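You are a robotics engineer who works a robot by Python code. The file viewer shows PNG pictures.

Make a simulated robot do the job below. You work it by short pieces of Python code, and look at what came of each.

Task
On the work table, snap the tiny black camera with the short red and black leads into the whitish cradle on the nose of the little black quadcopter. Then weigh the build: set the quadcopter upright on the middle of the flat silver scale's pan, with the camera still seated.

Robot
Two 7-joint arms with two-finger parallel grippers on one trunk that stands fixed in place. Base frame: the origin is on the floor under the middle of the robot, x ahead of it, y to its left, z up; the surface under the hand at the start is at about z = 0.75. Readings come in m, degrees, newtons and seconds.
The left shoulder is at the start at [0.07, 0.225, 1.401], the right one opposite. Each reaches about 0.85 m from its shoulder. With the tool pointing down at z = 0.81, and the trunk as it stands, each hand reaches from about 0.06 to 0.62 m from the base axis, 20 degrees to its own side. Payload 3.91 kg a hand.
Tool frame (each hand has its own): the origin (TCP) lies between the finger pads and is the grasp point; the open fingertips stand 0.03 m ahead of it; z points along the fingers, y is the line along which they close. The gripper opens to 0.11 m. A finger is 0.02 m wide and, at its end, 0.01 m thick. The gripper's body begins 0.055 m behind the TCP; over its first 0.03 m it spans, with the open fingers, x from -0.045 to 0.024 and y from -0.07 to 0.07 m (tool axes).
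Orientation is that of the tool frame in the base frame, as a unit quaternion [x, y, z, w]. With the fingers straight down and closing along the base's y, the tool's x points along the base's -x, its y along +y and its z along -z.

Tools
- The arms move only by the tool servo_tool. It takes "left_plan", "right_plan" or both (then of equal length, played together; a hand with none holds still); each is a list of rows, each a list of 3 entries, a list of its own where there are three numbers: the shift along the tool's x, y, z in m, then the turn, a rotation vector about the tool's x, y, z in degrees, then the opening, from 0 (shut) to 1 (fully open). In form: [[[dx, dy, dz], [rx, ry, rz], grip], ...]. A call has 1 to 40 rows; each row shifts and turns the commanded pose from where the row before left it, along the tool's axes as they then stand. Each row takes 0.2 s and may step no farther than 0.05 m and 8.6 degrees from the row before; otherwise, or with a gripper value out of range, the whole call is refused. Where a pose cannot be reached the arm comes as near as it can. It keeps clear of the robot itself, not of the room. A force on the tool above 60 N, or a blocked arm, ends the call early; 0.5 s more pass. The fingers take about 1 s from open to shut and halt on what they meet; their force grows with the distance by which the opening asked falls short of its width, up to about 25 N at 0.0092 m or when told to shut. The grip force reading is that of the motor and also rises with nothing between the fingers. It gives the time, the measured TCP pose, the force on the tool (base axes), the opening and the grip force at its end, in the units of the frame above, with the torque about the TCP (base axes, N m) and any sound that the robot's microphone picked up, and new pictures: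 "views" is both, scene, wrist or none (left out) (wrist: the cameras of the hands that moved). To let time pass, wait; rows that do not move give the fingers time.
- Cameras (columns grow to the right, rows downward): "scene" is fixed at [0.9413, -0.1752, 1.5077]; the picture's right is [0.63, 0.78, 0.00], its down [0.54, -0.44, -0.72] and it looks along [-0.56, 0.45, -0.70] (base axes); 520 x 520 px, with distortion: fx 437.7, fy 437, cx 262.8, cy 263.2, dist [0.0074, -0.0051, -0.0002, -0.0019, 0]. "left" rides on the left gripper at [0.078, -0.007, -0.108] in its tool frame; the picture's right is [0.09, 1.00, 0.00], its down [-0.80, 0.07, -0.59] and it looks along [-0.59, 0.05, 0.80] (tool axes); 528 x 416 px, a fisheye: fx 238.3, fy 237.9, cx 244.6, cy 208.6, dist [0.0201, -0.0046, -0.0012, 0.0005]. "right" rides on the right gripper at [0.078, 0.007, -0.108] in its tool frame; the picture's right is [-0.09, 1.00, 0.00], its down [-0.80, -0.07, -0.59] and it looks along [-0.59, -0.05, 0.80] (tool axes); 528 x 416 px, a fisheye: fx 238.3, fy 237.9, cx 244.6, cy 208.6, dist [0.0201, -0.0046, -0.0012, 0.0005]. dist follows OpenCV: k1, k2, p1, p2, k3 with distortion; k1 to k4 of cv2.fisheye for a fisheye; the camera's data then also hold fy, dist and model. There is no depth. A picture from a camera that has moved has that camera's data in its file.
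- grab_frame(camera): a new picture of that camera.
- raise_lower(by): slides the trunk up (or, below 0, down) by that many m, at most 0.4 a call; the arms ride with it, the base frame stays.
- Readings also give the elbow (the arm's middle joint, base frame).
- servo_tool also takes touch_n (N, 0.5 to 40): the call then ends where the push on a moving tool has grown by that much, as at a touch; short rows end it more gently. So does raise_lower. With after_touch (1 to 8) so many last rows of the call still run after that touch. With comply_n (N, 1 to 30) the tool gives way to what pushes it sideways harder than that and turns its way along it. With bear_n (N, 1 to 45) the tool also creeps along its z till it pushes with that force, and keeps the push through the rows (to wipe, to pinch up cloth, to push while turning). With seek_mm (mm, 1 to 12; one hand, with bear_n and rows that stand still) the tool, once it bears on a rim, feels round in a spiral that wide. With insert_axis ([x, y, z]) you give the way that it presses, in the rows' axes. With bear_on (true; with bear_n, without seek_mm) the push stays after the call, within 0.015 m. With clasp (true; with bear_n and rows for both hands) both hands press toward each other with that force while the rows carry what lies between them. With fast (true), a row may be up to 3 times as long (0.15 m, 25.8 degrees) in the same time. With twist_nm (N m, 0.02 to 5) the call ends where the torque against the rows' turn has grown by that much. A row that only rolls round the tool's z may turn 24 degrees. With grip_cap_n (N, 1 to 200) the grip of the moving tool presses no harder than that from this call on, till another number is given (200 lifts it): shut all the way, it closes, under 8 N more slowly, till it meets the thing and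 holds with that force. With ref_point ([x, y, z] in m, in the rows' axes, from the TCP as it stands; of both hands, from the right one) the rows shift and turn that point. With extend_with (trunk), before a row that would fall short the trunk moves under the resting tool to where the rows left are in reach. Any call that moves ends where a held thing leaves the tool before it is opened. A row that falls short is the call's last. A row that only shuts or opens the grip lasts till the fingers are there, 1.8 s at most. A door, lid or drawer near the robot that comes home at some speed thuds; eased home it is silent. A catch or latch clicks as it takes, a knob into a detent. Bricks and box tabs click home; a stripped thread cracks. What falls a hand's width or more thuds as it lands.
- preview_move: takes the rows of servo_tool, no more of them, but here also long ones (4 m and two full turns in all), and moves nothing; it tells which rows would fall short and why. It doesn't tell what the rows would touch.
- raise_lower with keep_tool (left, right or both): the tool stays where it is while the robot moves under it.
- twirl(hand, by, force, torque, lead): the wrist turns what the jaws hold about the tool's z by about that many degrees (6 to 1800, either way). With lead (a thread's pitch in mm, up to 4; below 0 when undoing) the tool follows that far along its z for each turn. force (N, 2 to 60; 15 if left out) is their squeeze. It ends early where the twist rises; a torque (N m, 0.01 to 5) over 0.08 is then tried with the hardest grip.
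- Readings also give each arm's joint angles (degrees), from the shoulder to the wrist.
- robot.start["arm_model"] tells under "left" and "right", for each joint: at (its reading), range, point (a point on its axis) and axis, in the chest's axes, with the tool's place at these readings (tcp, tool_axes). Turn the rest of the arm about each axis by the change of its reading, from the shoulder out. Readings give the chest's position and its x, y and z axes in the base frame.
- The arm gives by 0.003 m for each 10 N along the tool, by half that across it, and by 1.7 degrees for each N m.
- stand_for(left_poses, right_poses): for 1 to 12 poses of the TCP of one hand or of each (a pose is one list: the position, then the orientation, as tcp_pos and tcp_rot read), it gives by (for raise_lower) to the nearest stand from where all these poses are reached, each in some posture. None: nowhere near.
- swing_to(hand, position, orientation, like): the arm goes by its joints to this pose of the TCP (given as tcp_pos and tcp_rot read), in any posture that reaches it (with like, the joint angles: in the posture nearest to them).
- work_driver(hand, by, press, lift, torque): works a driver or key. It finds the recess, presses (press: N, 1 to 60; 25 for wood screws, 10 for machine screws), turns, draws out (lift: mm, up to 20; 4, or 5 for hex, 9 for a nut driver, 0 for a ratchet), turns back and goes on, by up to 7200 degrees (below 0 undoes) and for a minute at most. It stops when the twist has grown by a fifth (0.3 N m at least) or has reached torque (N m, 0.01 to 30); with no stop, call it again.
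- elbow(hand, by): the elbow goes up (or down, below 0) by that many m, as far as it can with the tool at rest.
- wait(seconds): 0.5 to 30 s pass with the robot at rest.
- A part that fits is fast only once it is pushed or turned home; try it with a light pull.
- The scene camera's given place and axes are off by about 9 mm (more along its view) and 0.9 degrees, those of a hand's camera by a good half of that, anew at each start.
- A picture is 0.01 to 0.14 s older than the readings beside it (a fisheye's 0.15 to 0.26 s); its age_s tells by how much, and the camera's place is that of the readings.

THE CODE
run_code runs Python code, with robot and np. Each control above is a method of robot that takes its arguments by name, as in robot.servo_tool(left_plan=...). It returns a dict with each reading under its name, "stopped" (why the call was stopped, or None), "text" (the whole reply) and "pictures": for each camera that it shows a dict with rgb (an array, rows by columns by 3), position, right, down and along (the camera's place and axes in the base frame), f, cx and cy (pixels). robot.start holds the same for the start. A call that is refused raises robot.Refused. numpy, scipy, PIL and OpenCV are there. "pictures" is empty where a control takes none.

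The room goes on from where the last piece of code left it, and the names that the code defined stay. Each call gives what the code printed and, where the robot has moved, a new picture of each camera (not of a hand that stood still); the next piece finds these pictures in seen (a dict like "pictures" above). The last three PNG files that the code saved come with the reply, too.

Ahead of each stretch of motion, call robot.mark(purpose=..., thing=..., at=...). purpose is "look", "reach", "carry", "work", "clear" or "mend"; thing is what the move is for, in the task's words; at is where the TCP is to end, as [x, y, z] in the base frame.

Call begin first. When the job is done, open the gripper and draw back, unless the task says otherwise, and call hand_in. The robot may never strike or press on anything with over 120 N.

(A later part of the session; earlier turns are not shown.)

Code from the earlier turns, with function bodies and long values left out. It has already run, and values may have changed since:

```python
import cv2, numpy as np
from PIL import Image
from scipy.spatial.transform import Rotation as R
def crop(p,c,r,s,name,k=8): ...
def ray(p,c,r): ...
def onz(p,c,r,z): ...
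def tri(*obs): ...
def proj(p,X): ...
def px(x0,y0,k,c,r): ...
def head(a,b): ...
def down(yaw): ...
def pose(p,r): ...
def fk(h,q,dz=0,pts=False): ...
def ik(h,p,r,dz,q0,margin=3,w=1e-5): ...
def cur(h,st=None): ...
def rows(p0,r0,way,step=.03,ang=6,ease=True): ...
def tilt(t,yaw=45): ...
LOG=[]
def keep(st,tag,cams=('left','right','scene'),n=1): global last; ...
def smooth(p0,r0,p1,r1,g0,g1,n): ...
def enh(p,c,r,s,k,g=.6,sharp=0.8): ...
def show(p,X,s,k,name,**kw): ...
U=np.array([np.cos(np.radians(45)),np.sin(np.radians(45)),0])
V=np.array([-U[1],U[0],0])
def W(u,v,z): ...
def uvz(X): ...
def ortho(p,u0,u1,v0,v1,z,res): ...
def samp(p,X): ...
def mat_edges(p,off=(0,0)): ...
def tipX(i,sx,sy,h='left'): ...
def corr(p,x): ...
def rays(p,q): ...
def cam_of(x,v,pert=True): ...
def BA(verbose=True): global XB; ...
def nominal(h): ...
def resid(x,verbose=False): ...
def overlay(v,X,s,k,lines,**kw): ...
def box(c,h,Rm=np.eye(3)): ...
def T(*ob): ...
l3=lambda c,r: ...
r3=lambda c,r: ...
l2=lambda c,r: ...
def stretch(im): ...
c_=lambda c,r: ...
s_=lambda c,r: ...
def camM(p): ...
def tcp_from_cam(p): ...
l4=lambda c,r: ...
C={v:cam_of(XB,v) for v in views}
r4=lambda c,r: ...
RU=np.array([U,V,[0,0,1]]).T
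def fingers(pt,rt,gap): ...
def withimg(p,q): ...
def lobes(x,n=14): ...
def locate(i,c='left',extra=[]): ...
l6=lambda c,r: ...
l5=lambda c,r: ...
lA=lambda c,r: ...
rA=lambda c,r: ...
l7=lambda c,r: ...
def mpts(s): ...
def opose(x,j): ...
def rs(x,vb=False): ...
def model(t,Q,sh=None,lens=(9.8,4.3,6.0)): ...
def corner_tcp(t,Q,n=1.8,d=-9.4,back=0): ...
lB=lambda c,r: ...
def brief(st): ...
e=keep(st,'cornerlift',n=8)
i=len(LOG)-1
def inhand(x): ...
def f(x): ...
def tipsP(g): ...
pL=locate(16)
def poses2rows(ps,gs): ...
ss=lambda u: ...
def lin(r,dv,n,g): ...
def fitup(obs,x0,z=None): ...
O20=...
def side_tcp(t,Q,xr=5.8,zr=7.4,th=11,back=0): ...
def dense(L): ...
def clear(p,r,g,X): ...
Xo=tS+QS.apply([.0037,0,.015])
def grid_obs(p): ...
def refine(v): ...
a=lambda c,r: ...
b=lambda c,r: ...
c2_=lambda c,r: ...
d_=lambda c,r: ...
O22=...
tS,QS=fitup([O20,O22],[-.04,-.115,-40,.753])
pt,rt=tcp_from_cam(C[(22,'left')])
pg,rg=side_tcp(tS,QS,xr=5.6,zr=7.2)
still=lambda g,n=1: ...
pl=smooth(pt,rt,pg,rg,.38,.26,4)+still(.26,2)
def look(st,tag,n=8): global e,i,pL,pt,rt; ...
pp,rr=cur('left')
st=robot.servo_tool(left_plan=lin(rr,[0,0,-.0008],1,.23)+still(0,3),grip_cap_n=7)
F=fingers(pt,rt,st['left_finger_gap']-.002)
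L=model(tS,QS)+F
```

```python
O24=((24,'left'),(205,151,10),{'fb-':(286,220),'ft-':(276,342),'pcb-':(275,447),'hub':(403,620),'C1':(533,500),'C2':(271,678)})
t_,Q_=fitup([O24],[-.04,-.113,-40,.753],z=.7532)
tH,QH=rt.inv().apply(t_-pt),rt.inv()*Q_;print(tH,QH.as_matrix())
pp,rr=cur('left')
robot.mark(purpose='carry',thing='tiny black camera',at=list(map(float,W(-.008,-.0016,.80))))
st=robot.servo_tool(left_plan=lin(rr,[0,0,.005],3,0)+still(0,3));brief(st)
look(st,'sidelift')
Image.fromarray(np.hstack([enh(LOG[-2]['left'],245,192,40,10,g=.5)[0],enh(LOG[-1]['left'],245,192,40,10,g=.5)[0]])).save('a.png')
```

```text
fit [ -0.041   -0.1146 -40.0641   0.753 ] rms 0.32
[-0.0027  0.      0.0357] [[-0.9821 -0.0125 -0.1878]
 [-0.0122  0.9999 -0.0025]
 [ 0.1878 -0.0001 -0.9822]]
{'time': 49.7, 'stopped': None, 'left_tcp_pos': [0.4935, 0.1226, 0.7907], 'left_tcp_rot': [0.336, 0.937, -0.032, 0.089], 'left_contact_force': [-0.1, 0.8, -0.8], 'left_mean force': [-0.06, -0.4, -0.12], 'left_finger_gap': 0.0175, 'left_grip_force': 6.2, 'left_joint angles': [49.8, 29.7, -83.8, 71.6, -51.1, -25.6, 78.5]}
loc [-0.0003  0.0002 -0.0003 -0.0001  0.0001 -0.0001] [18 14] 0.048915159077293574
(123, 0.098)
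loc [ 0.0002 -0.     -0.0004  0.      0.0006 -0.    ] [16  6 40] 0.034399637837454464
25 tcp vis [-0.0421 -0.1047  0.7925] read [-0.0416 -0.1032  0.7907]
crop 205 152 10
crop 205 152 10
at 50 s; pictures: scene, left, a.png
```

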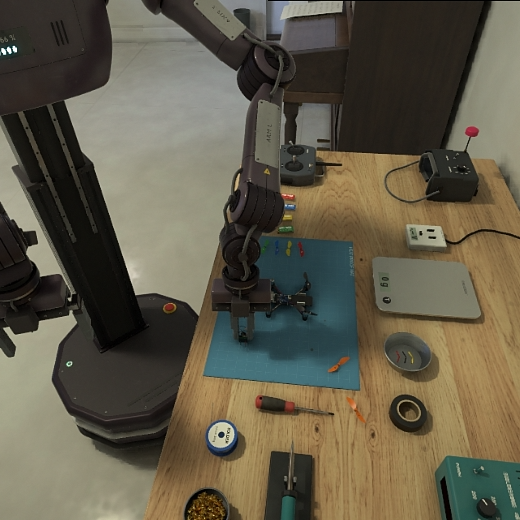

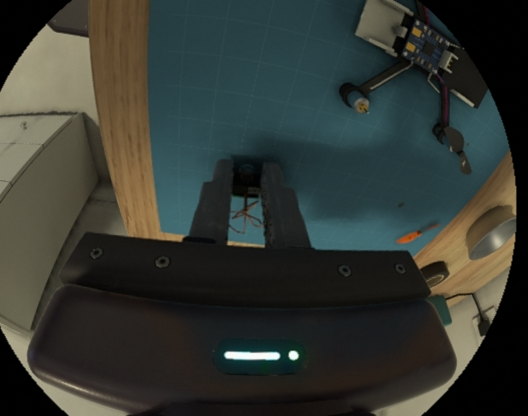

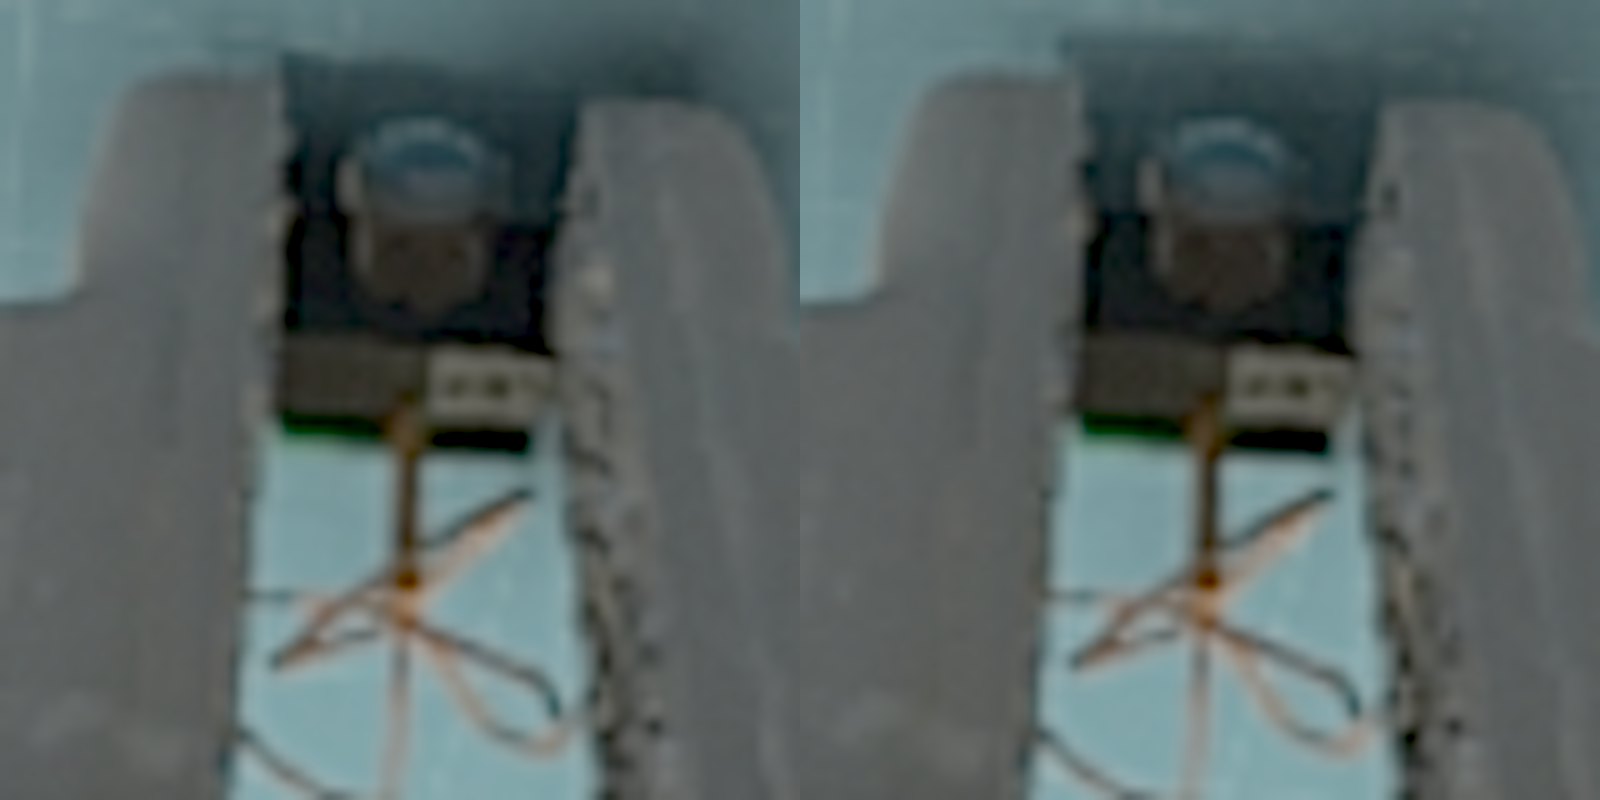

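```python
QH=R.from_matrix([[-.9822,0,-.1878],[0,1,0],[.1878,0,-.9822]])
SEAT=W(.0003,-.00165,.7654);Qc=R.from_euler('z',45,degrees=True);r1=Qc*QH.inv()
A=pt+rt.apply(tH);B=SEAT+[0,0,.0125];c1=W(-.046,-.07,.775);c2=W(-.045,.004,.790)
N=20;dr=(rt.inv()*r1).as_rotvec();ps=[];MP=np.vstack([dense(model(tH,QH)),tipsP(.0175),tH+QH.apply([[.0195,y,0] for y in(-.005,.005)])])
for k in range(N+1):
    u=ss(k/N);c=(1-u)**3*A+3*u*(1-u)**2*c1+3*u*u*(1-u)*c2+u**3*B;r=rt*R.from_rotvec(dr*ss(k/N/.85))
    ps.append((c-r.apply(tH),r));Y=uvz(ps[-1][0]+r.apply(MP))
    if k%2==0: print(k,uvz(c),np.linalg.norm(Y[:,:2]-[.003,-.044],axis=1).min().round(4))
pl=poses2rows(ps,[0]*N)+still(0,2);t=robot.preview_move(left_plan=pl)['text'];print(t)
if 'short' not in t:
    st=robot.servo_tool(left_plan=pl);brief(st);look(st,'overcradle2')
    print('part',uvz(pt+rt.apply(tH)),(rt*QH).as_euler('ZYX',degrees=True))
    CR=box(W(.0023,.0094,.769),np.array([.0073,.0009,.0036]),RU)+box(W(.0023,-.0127,.769),np.array([.0073,.0009,.0036]),RU)+[[W(-.0093,-.0132,.7654),W(-.0093,.0098,.7654)]]
    Image.fromarray(np.hstack([enh(LOG[-1]['left'],245,182,40,10,g=.6)[0],overlay((i,'left'),SEAT+[0,0,.02],40,10,CR)])).save('a.png')
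    Image.fromarray(np.hstack([overlay((i,'scene'),SEAT+[0,0,.015],25,16,[]),overlay((i,'right'),SEAT+[0,0,.015],25,16,[])])).save('b.png')
```

```text
0 [-0.0412 -0.114   0.758 ] 0.061
2 [-0.0421 -0.1052  0.7612] 0.0531
4 [-0.0429 -0.0923  0.7655] 0.0441
6 [-0.0431 -0.0759  0.7703] 0.0381
8 [-0.0421 -0.0575  0.775 ] 0.0279
10 [-0.0392 -0.0392  0.7789] 0.0232
12 [-0.0341 -0.0232  0.7814] 0.0226
14 [-0.0266 -0.0113  0.7823] 0.0266
16 [-0.0174 -0.0042  0.7816] 0.0257
18 [-0.0079 -0.0015  0.7799] 0.0242
20 [ 0.0003 -0.0016  0.7779] 0.0238
every row is in reach
{'time': 54.4, 'stopped': None, 'left_tcp_pos': [0.4436, 0.2193, 0.8108], 'left_tcp_rot': [-0.378, 0.921, 0.036, 0.09], 'left_contact_force': [0.5, 0.6, -0.2], 'left_mean force': [0.33, 0.21, -0.14], 'left_finger_gap': 0.0175, 'left_grip_force': 6.9, 'left_joint angles': [34.4, 39.4, -62.8, 85.1, -65.3, -48.8, 159.5]}
loc [-0.001   0.0003  0.0018 -0.0002  0.0001 -0.0014] [ 3  0 28 25] 0.04419241566629875
(263, 0.087)
loc [ 0.0002 -0.     -0.0004  0.0001  0.0006 -0.    ] [16  7 40] 0.034032052451191924
26 tcp vis [-0.0094 -0.0012  0.8119] read [-0.0086  0.0005  0.8108]
part [ 0.0002 -0.0014  0.7774] [44.6186 -0.3841 -0.1248]
crop 205 142 10
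crop 205 141 10
crop 243 267 16
crop 474 30 16
at 54 s; pictures: scene, left, a.png, b.png
```

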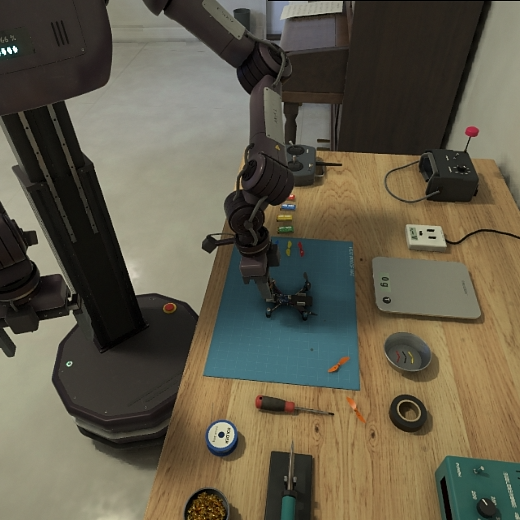

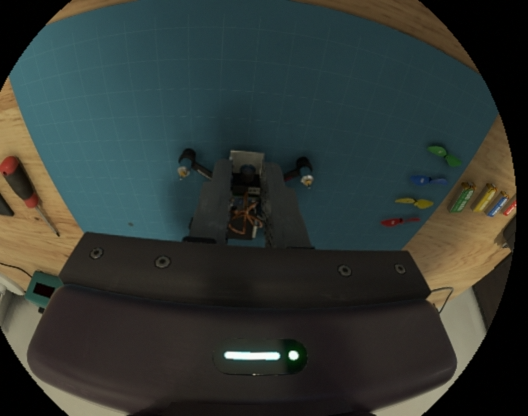

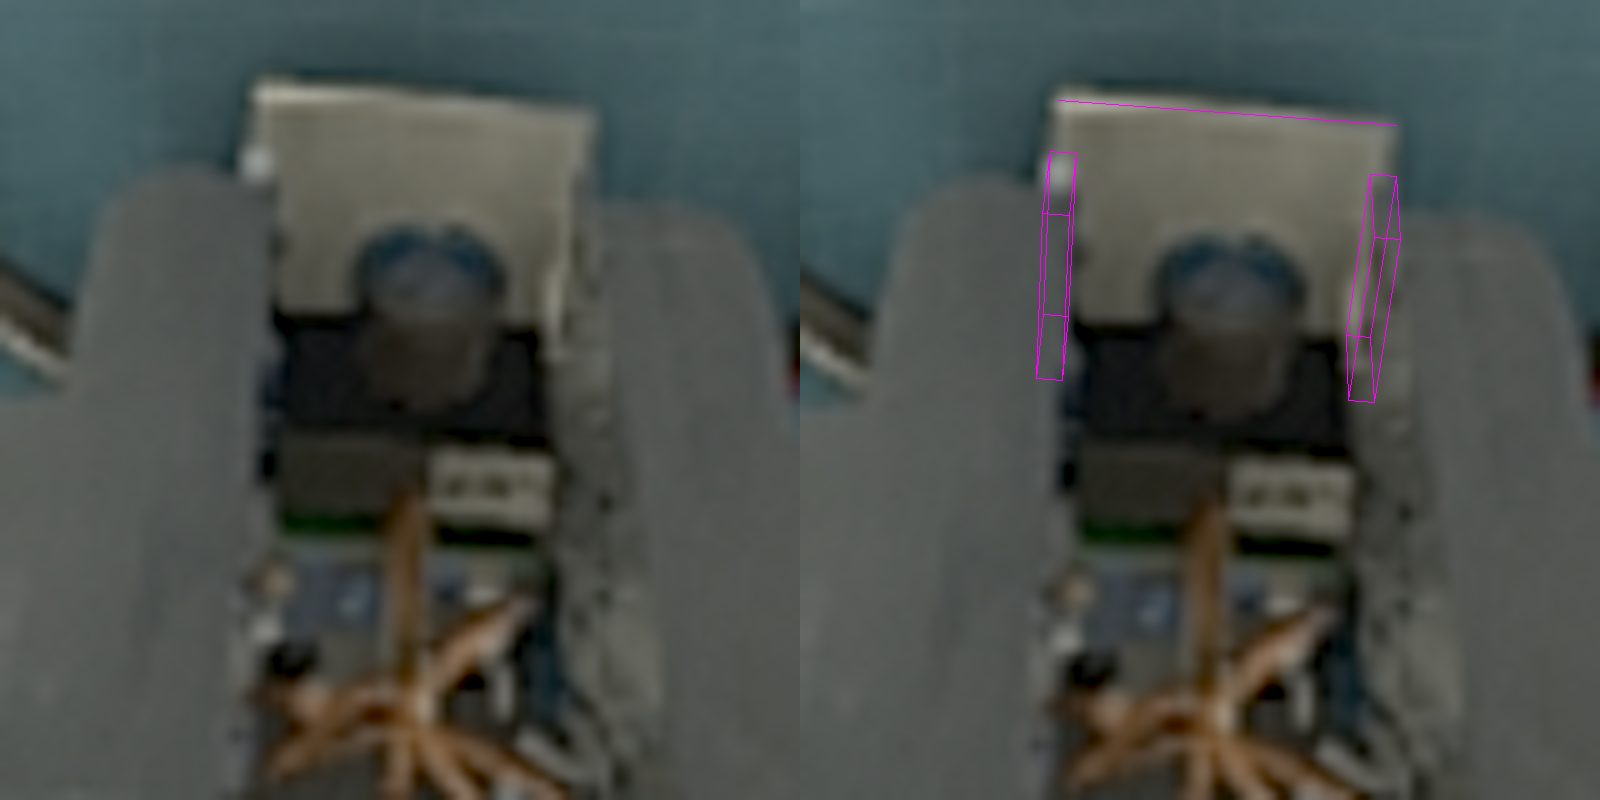

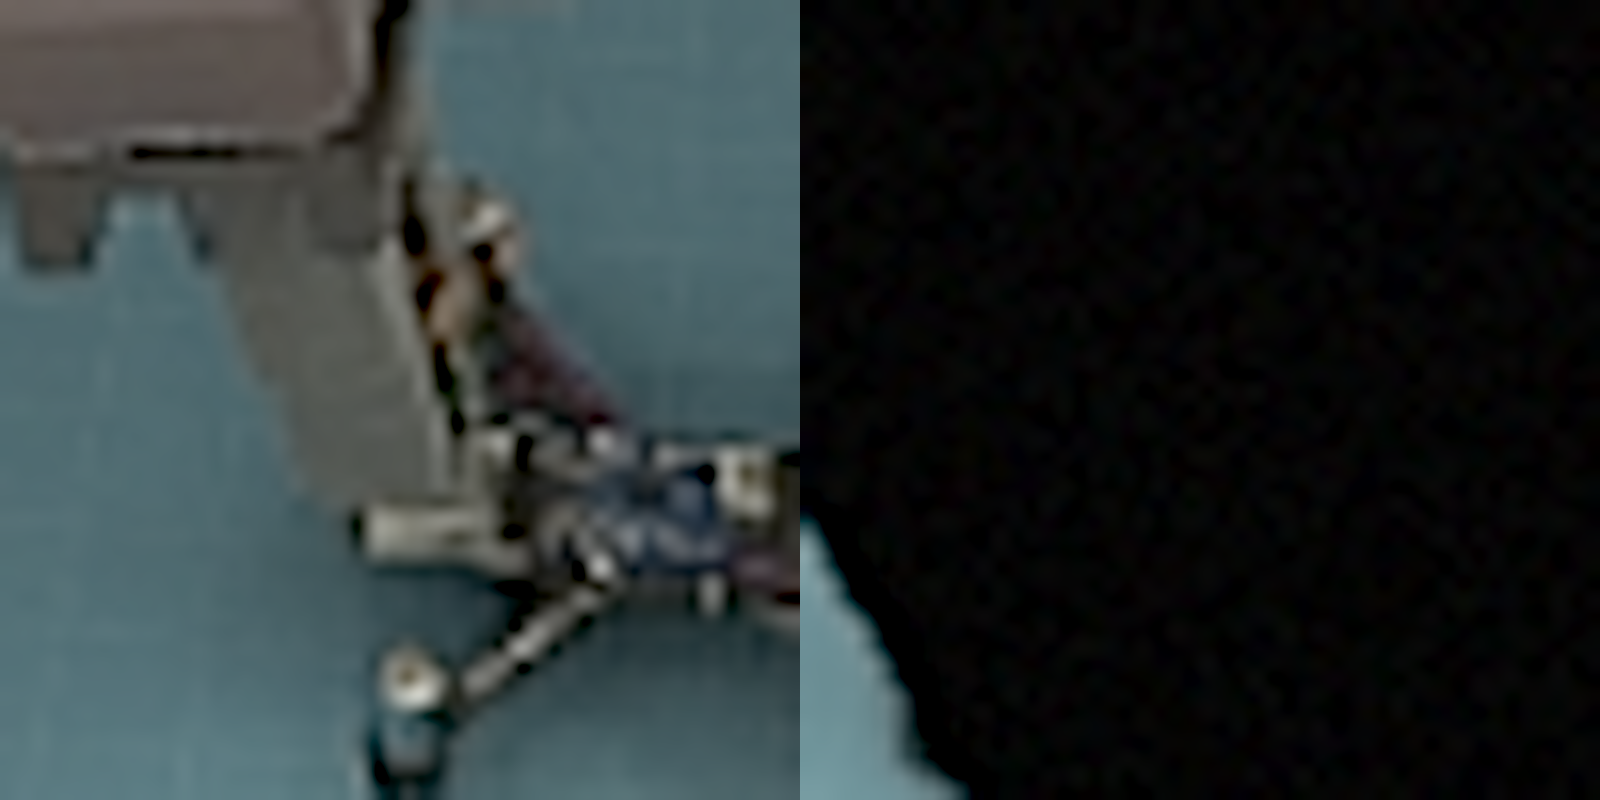

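```python
pp,rr=cur('left')
robot.mark(purpose='carry',thing='tiny black camera into the whitish cradle',at=list(map(float,pp-[0,0,.011])))
pl=lin(rr,-V*.00025+[0,0,-.006],4,0)+lin(rr,[0,0,-.009],12,0)
st=robot.servo_tool(left_plan=pl,touch_n=3.2);brief(st);look(st,'incradle')
def rep():
    print('part',uvz(pt+rt.apply(tH)),(rt*QH).as_euler('ZYX',degrees=True))
    Image.fromarray(np.hstack([enh(LOG[-1]['left'],245,187,40,10,g=.6)[0],overlay((i,'left'),SEAT+[0,0,.014],40,10,CR+model(SEAT,Qc))])).save('a.png')
    Image.fromarray(overlay((i,'scene'),SEAT+[0,0,.015]+U*.02,30,14,[])).save('b.png')
rep()
```

```text
{'time': 57.3, 'stopped': "stopped in row 12 (left hand): the force on the tool changed by as much as was asked; the commanded pose now lies on the row's line, as far along as the tool got", 'left_tcp_pos': [0.4433, 0.2178, 0.8029], 'left_tcp_rot': [-0.378, 0.921, 0.036, 0.09], 'left_contact_force': [0.4, -1.0, 0.2], 'left_mean force': None, 'left_finger_gap': 0.0175, 'left_grip_force': 7.0, 'left_joint angles': [34.0, 38.9, -63.4, 83.5, -63.0, -48.6, 157.6]}
>> stopped in row 12 (left hand): the force on the tool changed by as much as was asked; the commanded pose now lies on the row's line, as far along as the tool got
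loc [ 0.0001  0.0002  0.0003 -0.0008  0.0007 -0.0004] [ 1  0 23 22] 0.05799134583940486
(260, 0.086)
loc [ 0.0001 -0.0001 -0.0002  0.0001  0.0004 -0.0001] [16  7 40] 0.03649814448983672
27 tcp vis [-0.0096 -0.0018  0.8026] read [-0.0098 -0.0004  0.8029]
part [-0.0001 -0.0019  0.7682] [44.5444 -0.3417 -0.0827]
crop 205 147 10
crop 206 145 10
crop 247 263 14
at 57 s; pictures: scene, left, a.png, b.png
```

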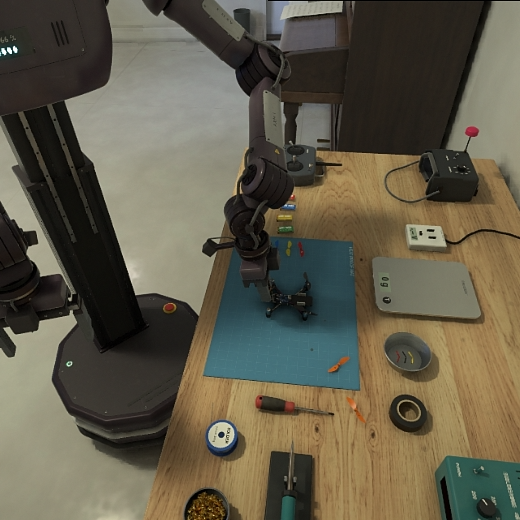

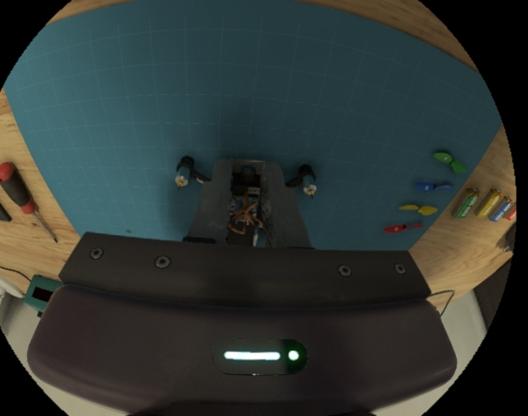

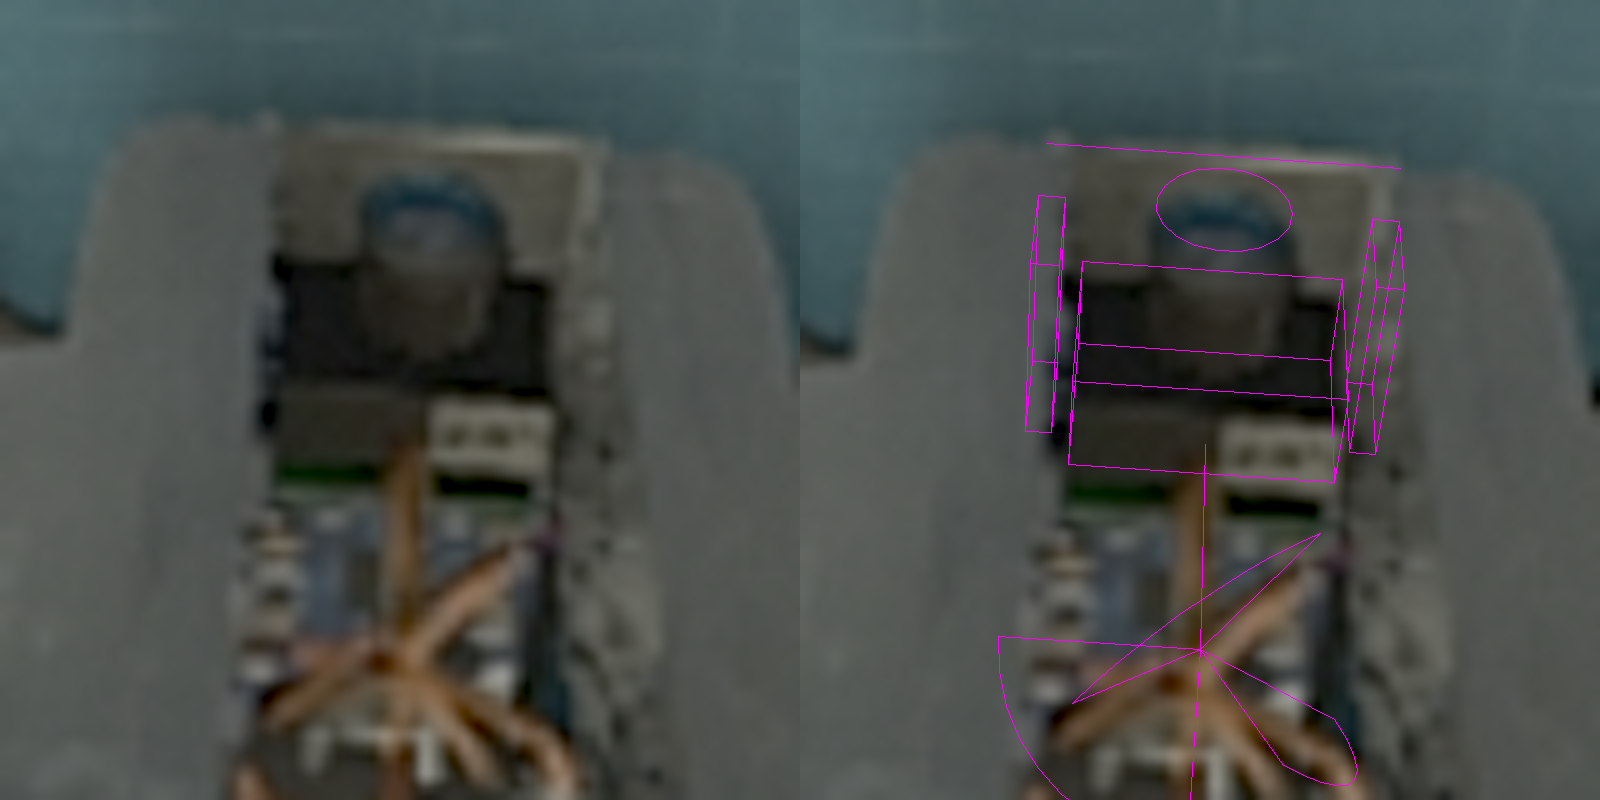

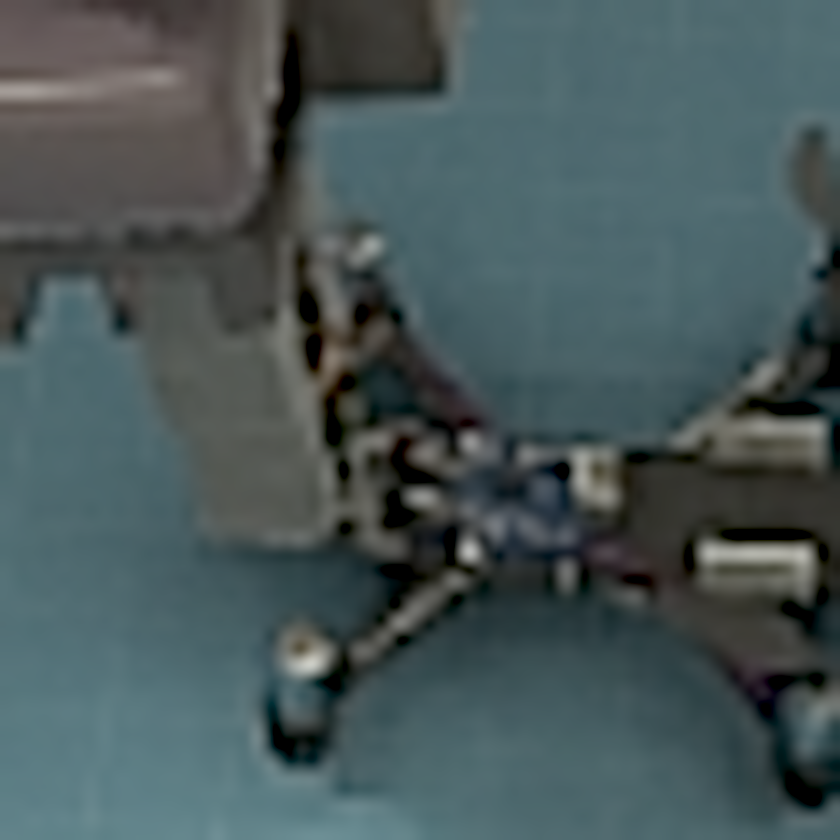

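```python
st=robot.servo_tool(left_plan=still(.205,2)+[[[0,0,-.0018],[0,0,0],.205]]*2+still(.205,2));brief(st);look(st,'settled');rep()
```

```text
{'time': 59.1, 'stopped': None, 'left_tcp_pos': [0.4448, 0.2182, 0.8062], 'left_tcp_rot': [-0.378, 0.921, 0.036, 0.09], 'left_contact_force': [0.6, 0.4, -0.3], 'left_mean force': [-0.15, 0.37, 0.4], 'left_finger_gap': 0.0227, 'left_grip_force': 0.0, 'left_joint angles': [34.1, 39.0, -63.0, 84.2, -64.1, -48.8, 158.4]}
loc [ 0.0002  0.0008 -0.0009 -0.      0.0013 -0.0005] [ 1  0 25 24] 0.023507829730819316
(254, 0.091)
loc [ 0.0001  0.     -0.0004  0.0001  0.0007 -0.    ] [16  7 40] 0.03305437781121447
28 tcp vis [-0.01   -0.0021  0.8069] read [-0.0085 -0.0011  0.8062]
part [-0.0005 -0.0022  0.7724] [44.5698 -0.2935 -0.1507]
crop 205 147 10
crop 207 141 10
crop 247 263 14
at 59 s; pictures: scene, left, a.png, b.png
```

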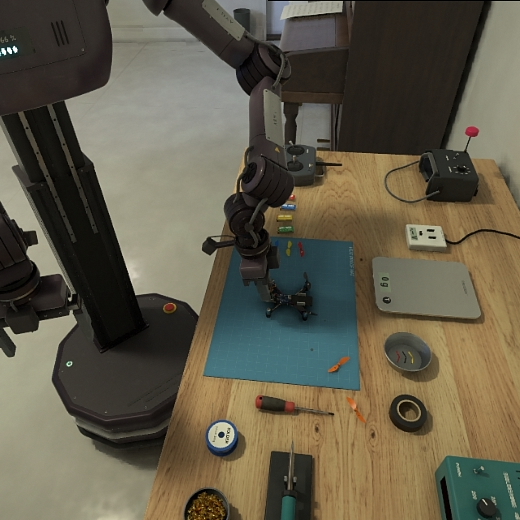

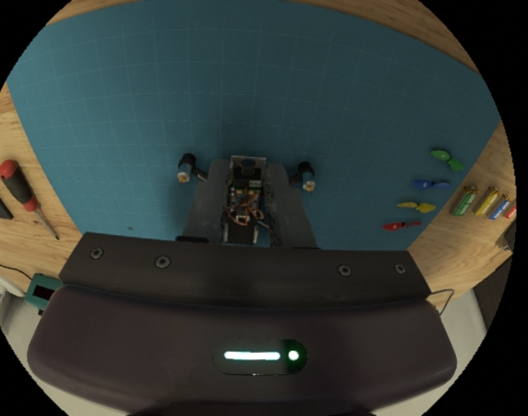

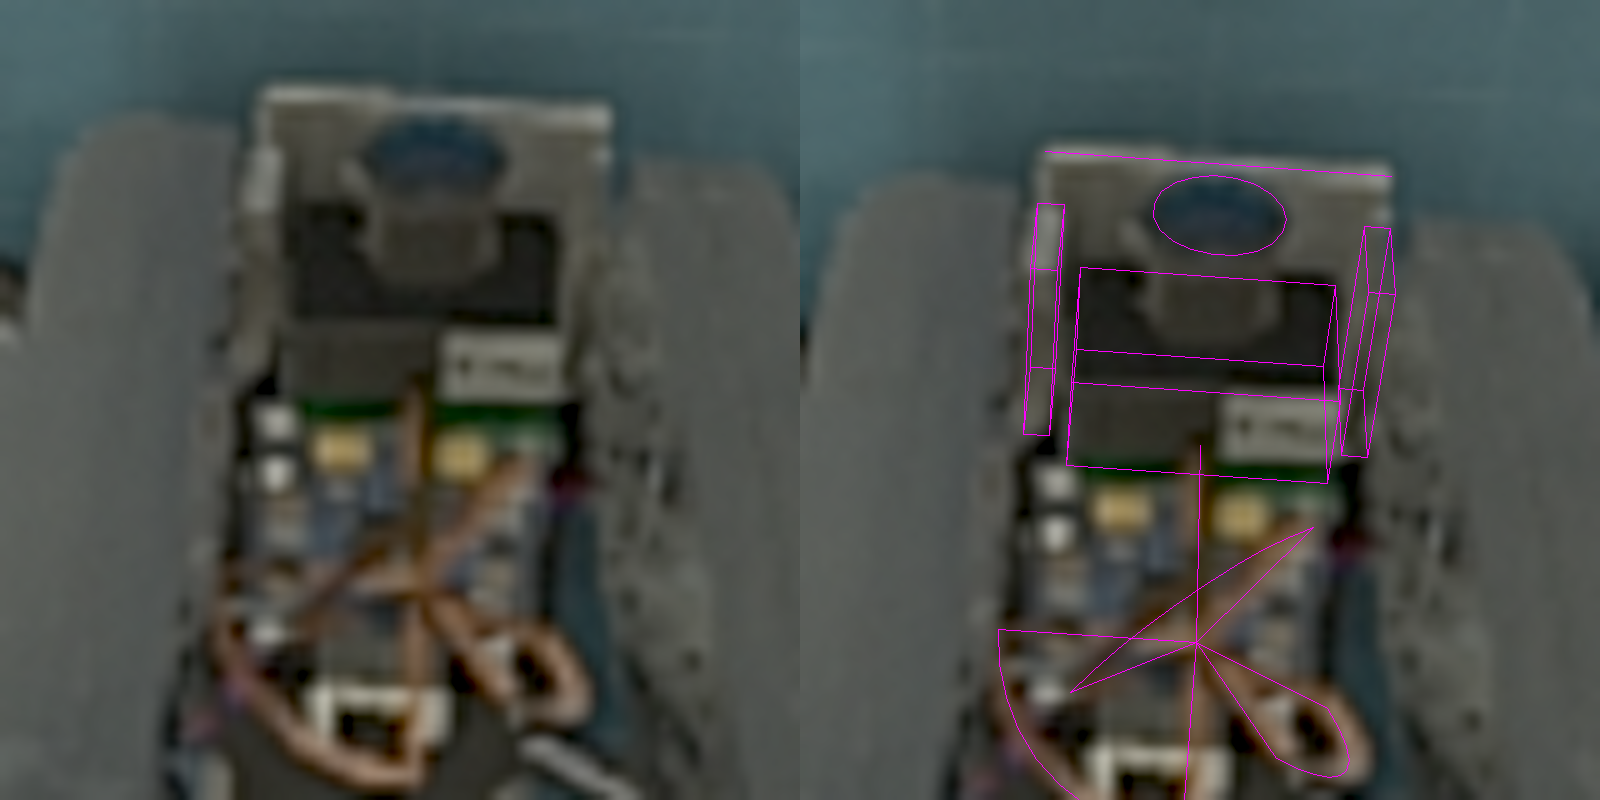

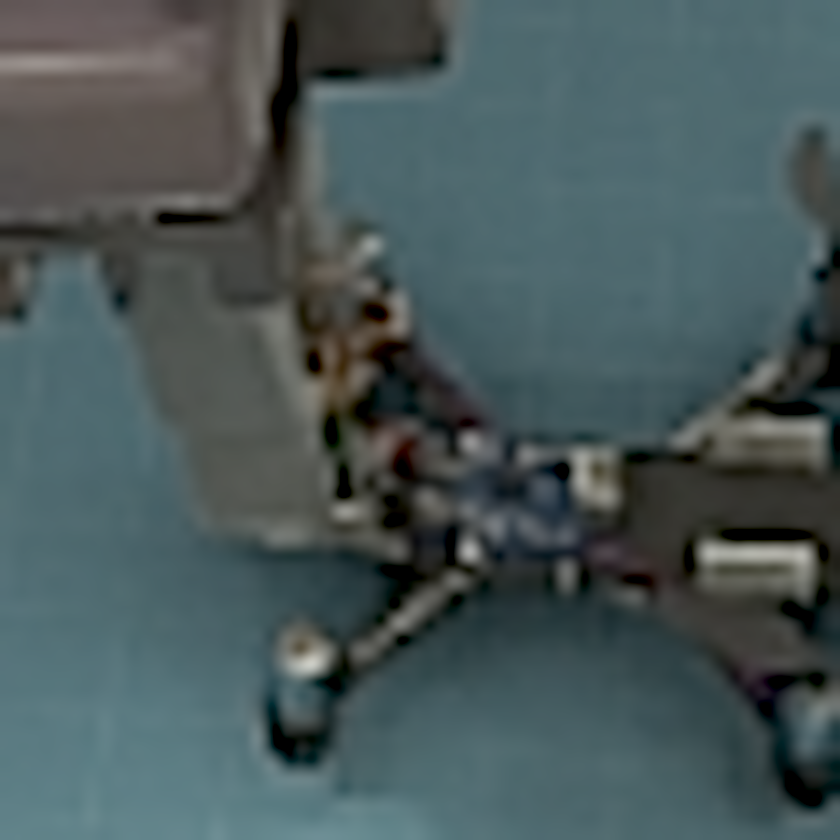

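```python
O28=((28,'left'),(205,147,10),{'fb-':(297,199),'fb+':(556,215),'ft-':(284,318),'ft+':(560,333),'hub':(417,587),'A2':(413,780)})
t_,Q_=fitup([O28],[0,-.0016,45,.7654],z=.7657)
pp,rr=cur('left');dv=V*float(uvz(t_)[1]-uvz(pt+rt.apply(tH))[1])+[0,0,-.003];print(dv)
robot.mark(purpose='work',thing='tiny black camera in the whitish cradle',at=list(map(float,pp+dv)))
st=robot.servo_tool(left_plan=lin(rr,dv,2,.205)+still(0,3),grip_cap_n=7.9);brief(st);look(st,'regrip');rep()
```

```text
fit [-0.0004 -0.0018 47.2005  0.7654] rms 0.41
[-0.0003  0.0003 -0.003 ]
{'time': 61.0, 'stopped': None, 'left_tcp_pos': [0.4431, 0.2179, 0.8033], 'left_tcp_rot': [-0.378, 0.921, 0.037, 0.089], 'left_contact_force': [2.8, 1.2, 2.6], 'left_mean force': [1.45, 0.56, 1.94], 'left_finger_gap': 0.0176, 'left_grip_force': 7.2, 'left_joint angles': [33.9, 38.9, -63.2, 83.7, -63.4, -48.7, 157.8]}
>> heard: snap
loc [-0.0003  0.     -0.0003  0.0003  0.0006 -0.001 ] [ 1  0 23 22] 0.05686916777600229
(257, 0.087)
loc [ 0.0001 -0.     -0.0004 -0.      0.0007  0.0001] [16  7 40] 0.031504235743790354
29 tcp vis [-0.01   -0.0013  0.8034] read [-0.0099 -0.0001  0.8033]
part [-0.0005 -0.0014  0.769 ] [44.6058 -0.201  -0.0311]
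crop 205 147 10
crop 205 144 10
crop 247 263 14
at 61 s; pictures: scene, left, a.png, b.png
```

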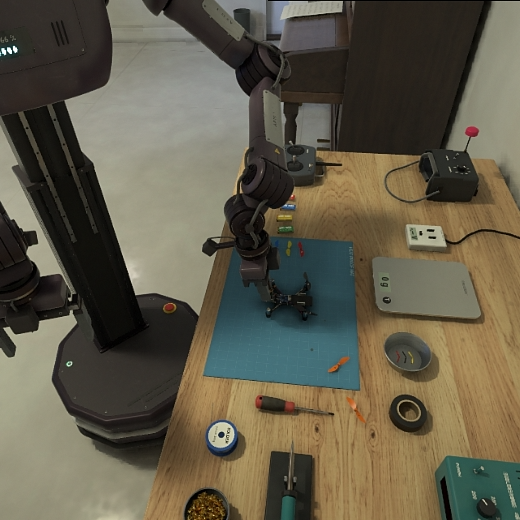

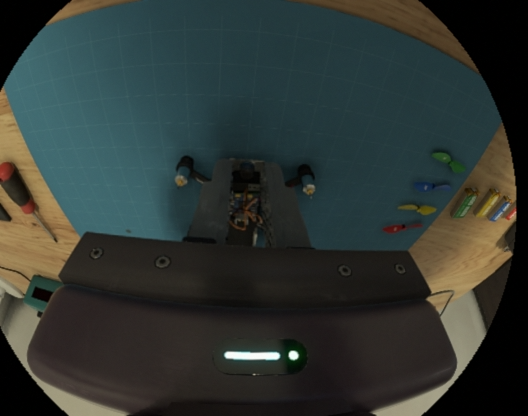

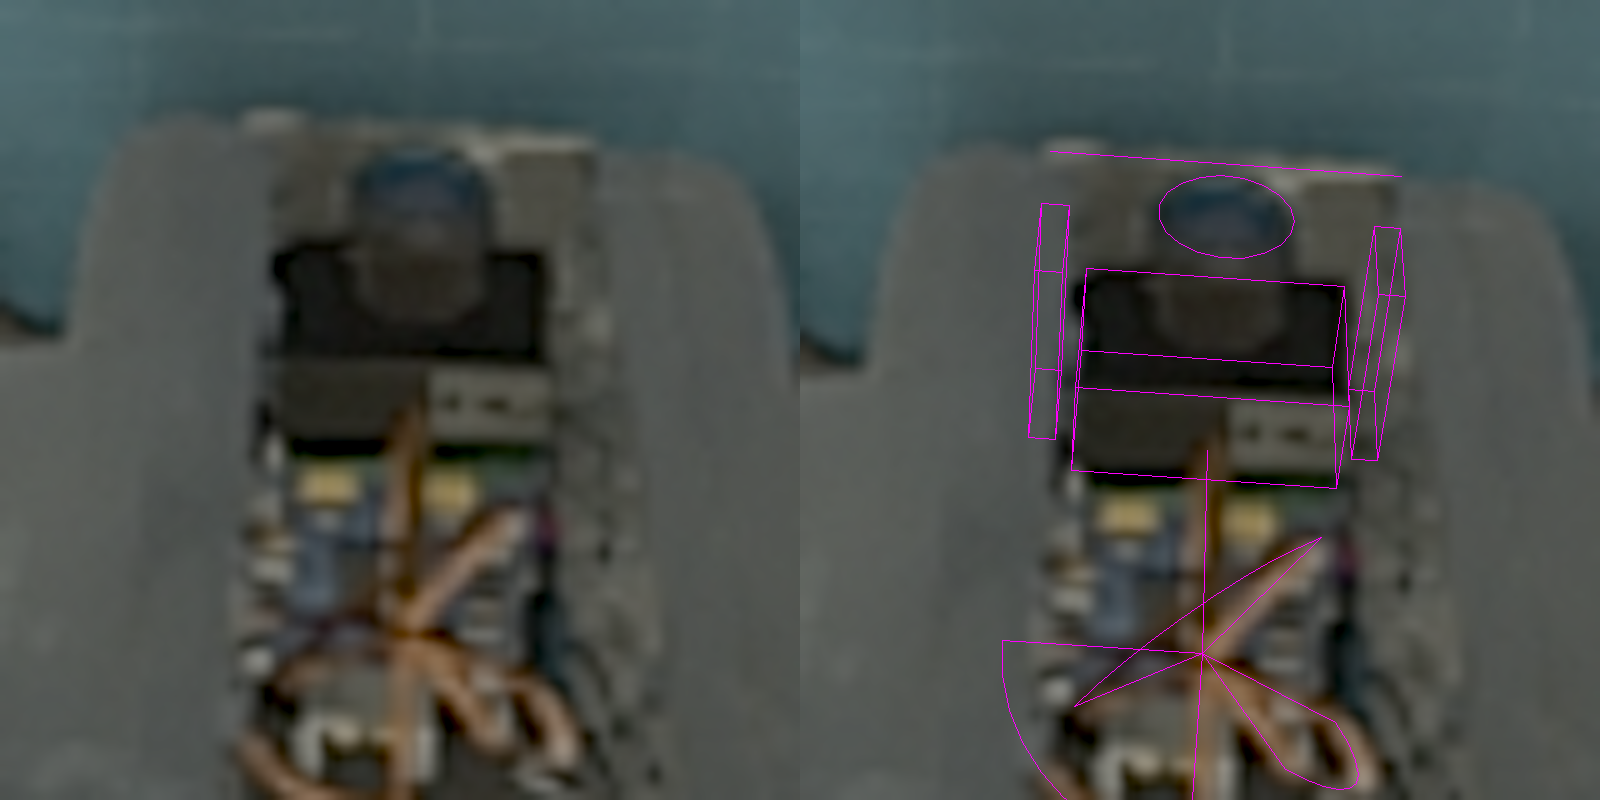

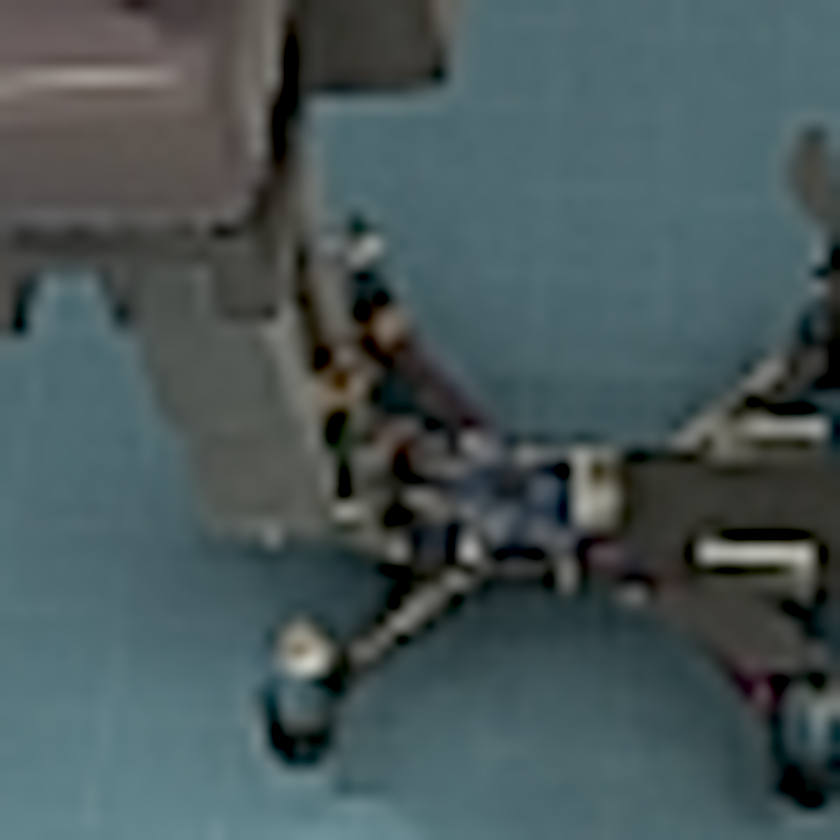

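```python
pp,rr=cur('left')
robot.mark(purpose='work',thing='tiny black camera in the whitish cradle',at=list(map(float,pp+[0,0,.0035])))
st=robot.servo_tool(left_plan=lin(rr,U*.0004+[0,0,.0038],4,0)+still(0,2));brief(st);look(st,'pull')
Image.fromarray(np.vstack([enh(LOG[k]['left'],247,187,80,8,g=.6)[0][300:940] for k in(-2,-1)])).save('a.png')
Image.fromarray(np.hstack([overlay((k,'scene'),SEAT+[0,0,.005]+U*.04,34,11,[]) for k in(i-1,i)])).save('b.png')
```

```text
{'time': 62.5, 'stopped': None, 'left_tcp_pos': [0.4446, 0.2179, 0.8077], 'left_tcp_rot': [-0.378, 0.921, 0.036, 0.088], 'left_contact_force': [0.7, -0.6, -1.4], 'left_mean force': [0.14, -0.1, -0.35], 'left_finger_gap': 0.0176, 'left_grip_force': 6.6, 'left_joint angles': [34.0, 39.1, -62.7, 84.2, -64.6, -48.7, 158.5]}
loc [ 0.     -0.0007  0.0003 -0.0002  0.0006 -0.0006] [ 2  0 25 23] 0.053354180623946625
(263, 0.091)
loc [ 0.0001 -0.     -0.0004  0.0001  0.0008 -0.    ] [16  7 40] 0.03000348429804867
30 tcp vis [-0.0098 -0.0009  0.8064] read [-0.0088 -0.0012  0.8077]
crop 167 107 8
crop 167 107 8
crop 252 262 11
crop 252 262 11
at 63 s; pictures: scene, left, a.png, b.png
```

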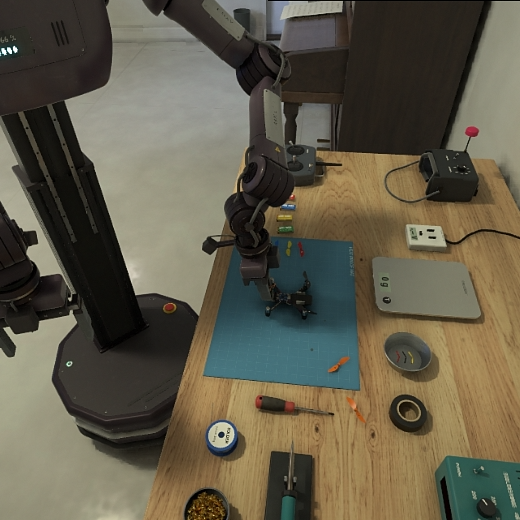

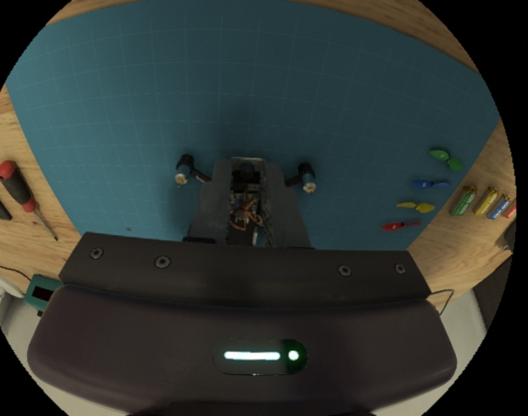

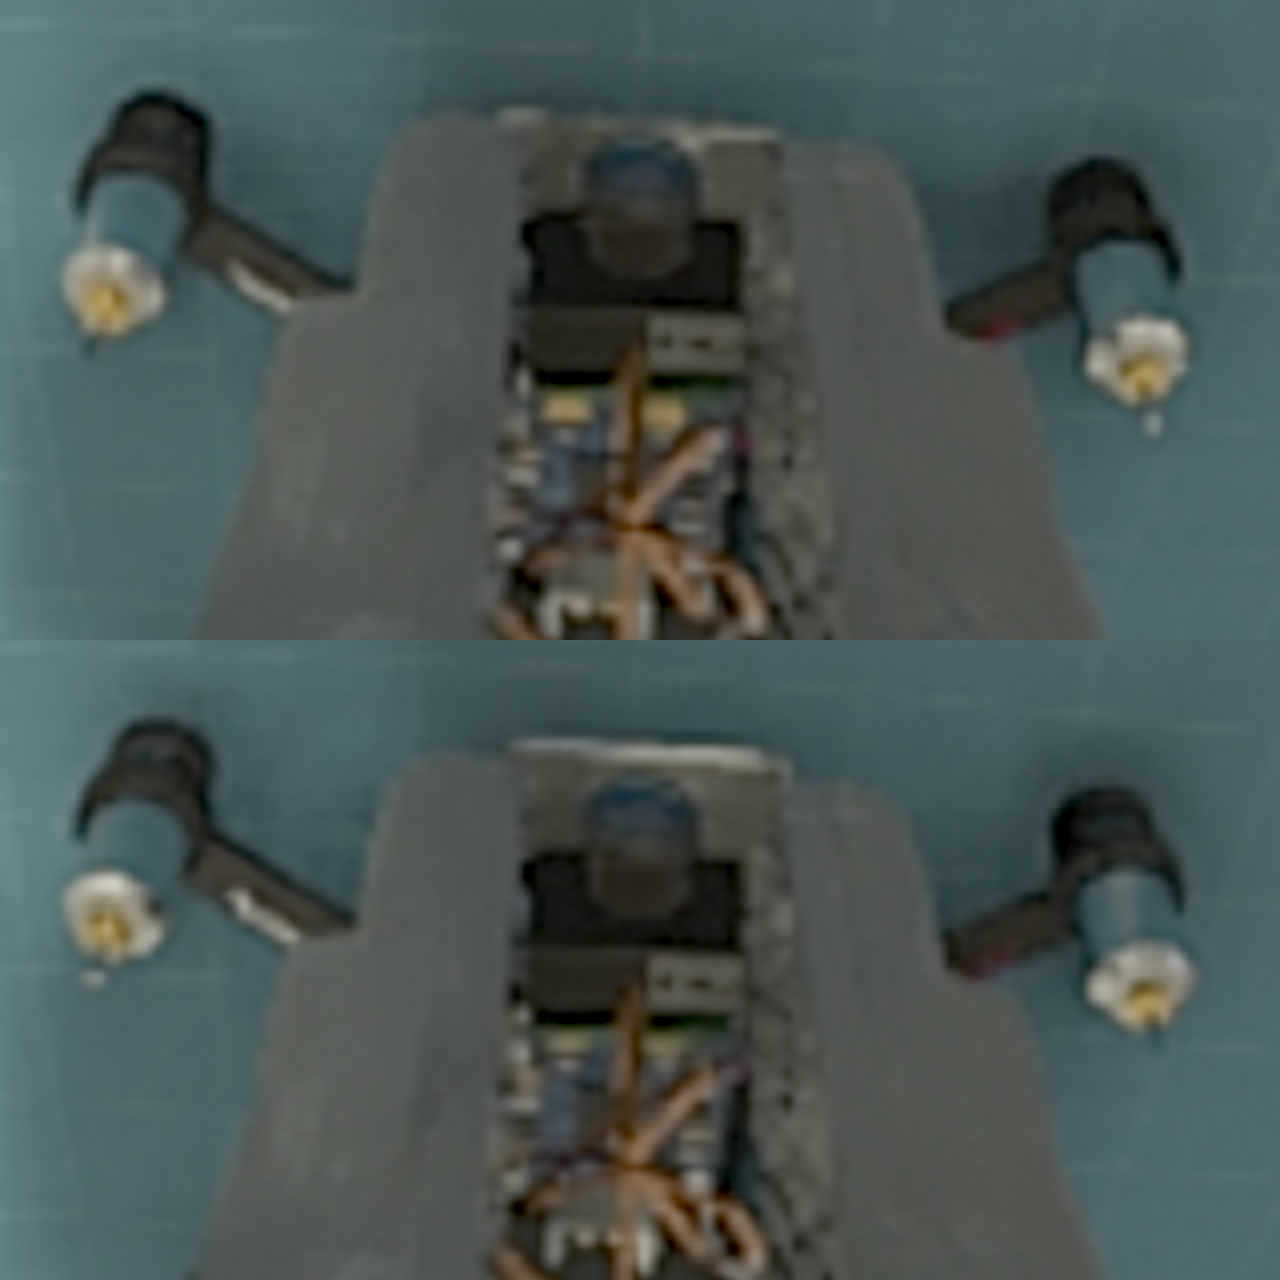

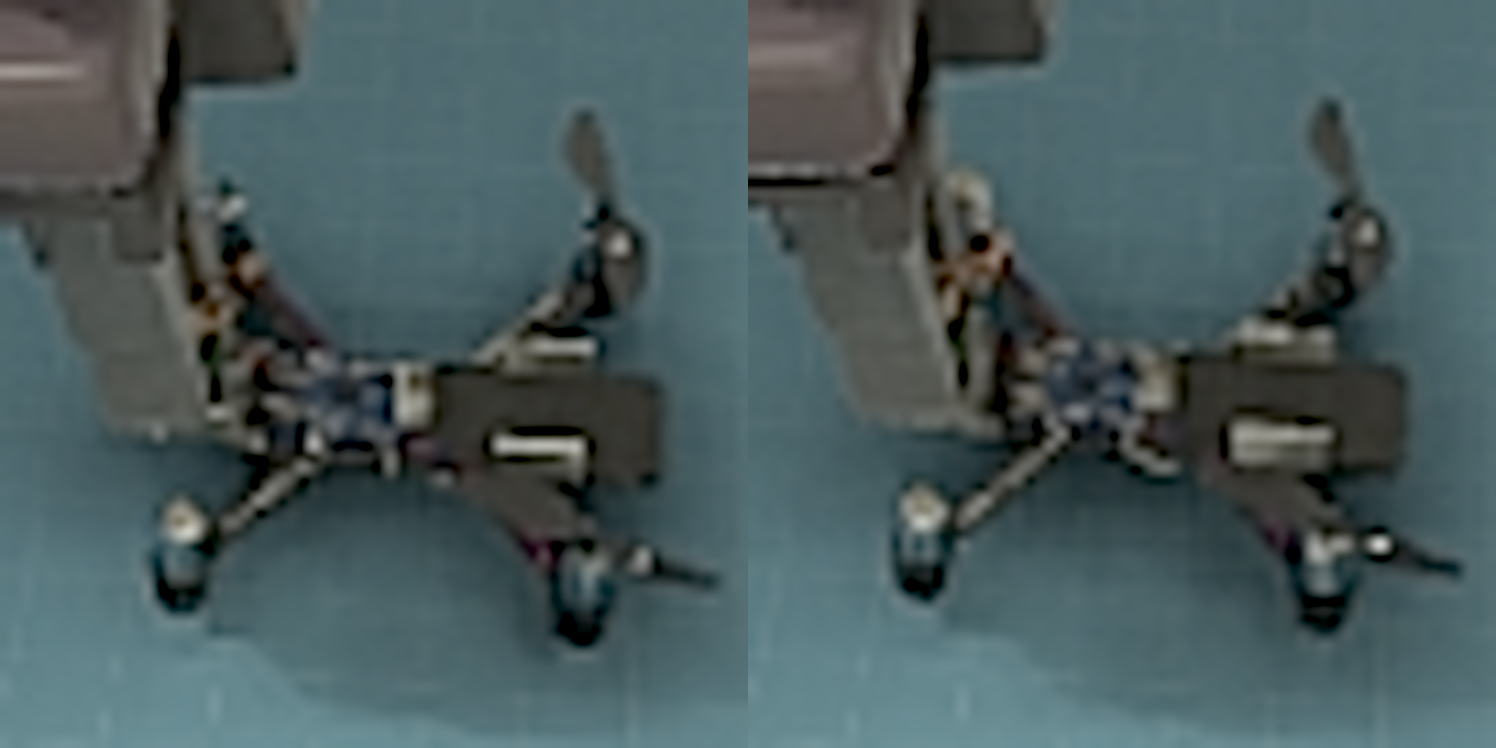

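```python
ims=[]
for v in [(30,'scene'),(0,'right'),(0,'left')]:
    ims.append(np.clip(ortho(C[v],.20,.50,-.04,.21,.768,.0005)*1.3,0,255).astype(np.uint8))
Image.fromarray(np.hstack(ims)).save('a.png')
Image.fromarray(np.hstack([overlay((11,'left'),W(.25,.03,.76),36,11,[]),overlay((22,'left'),W(.045,-.01,.765),99,4,[])])).save('b.png')
```

```text
crop 468 163 11
crop 328 -24 4
at 63 s; pictures: a.png, b.png
```

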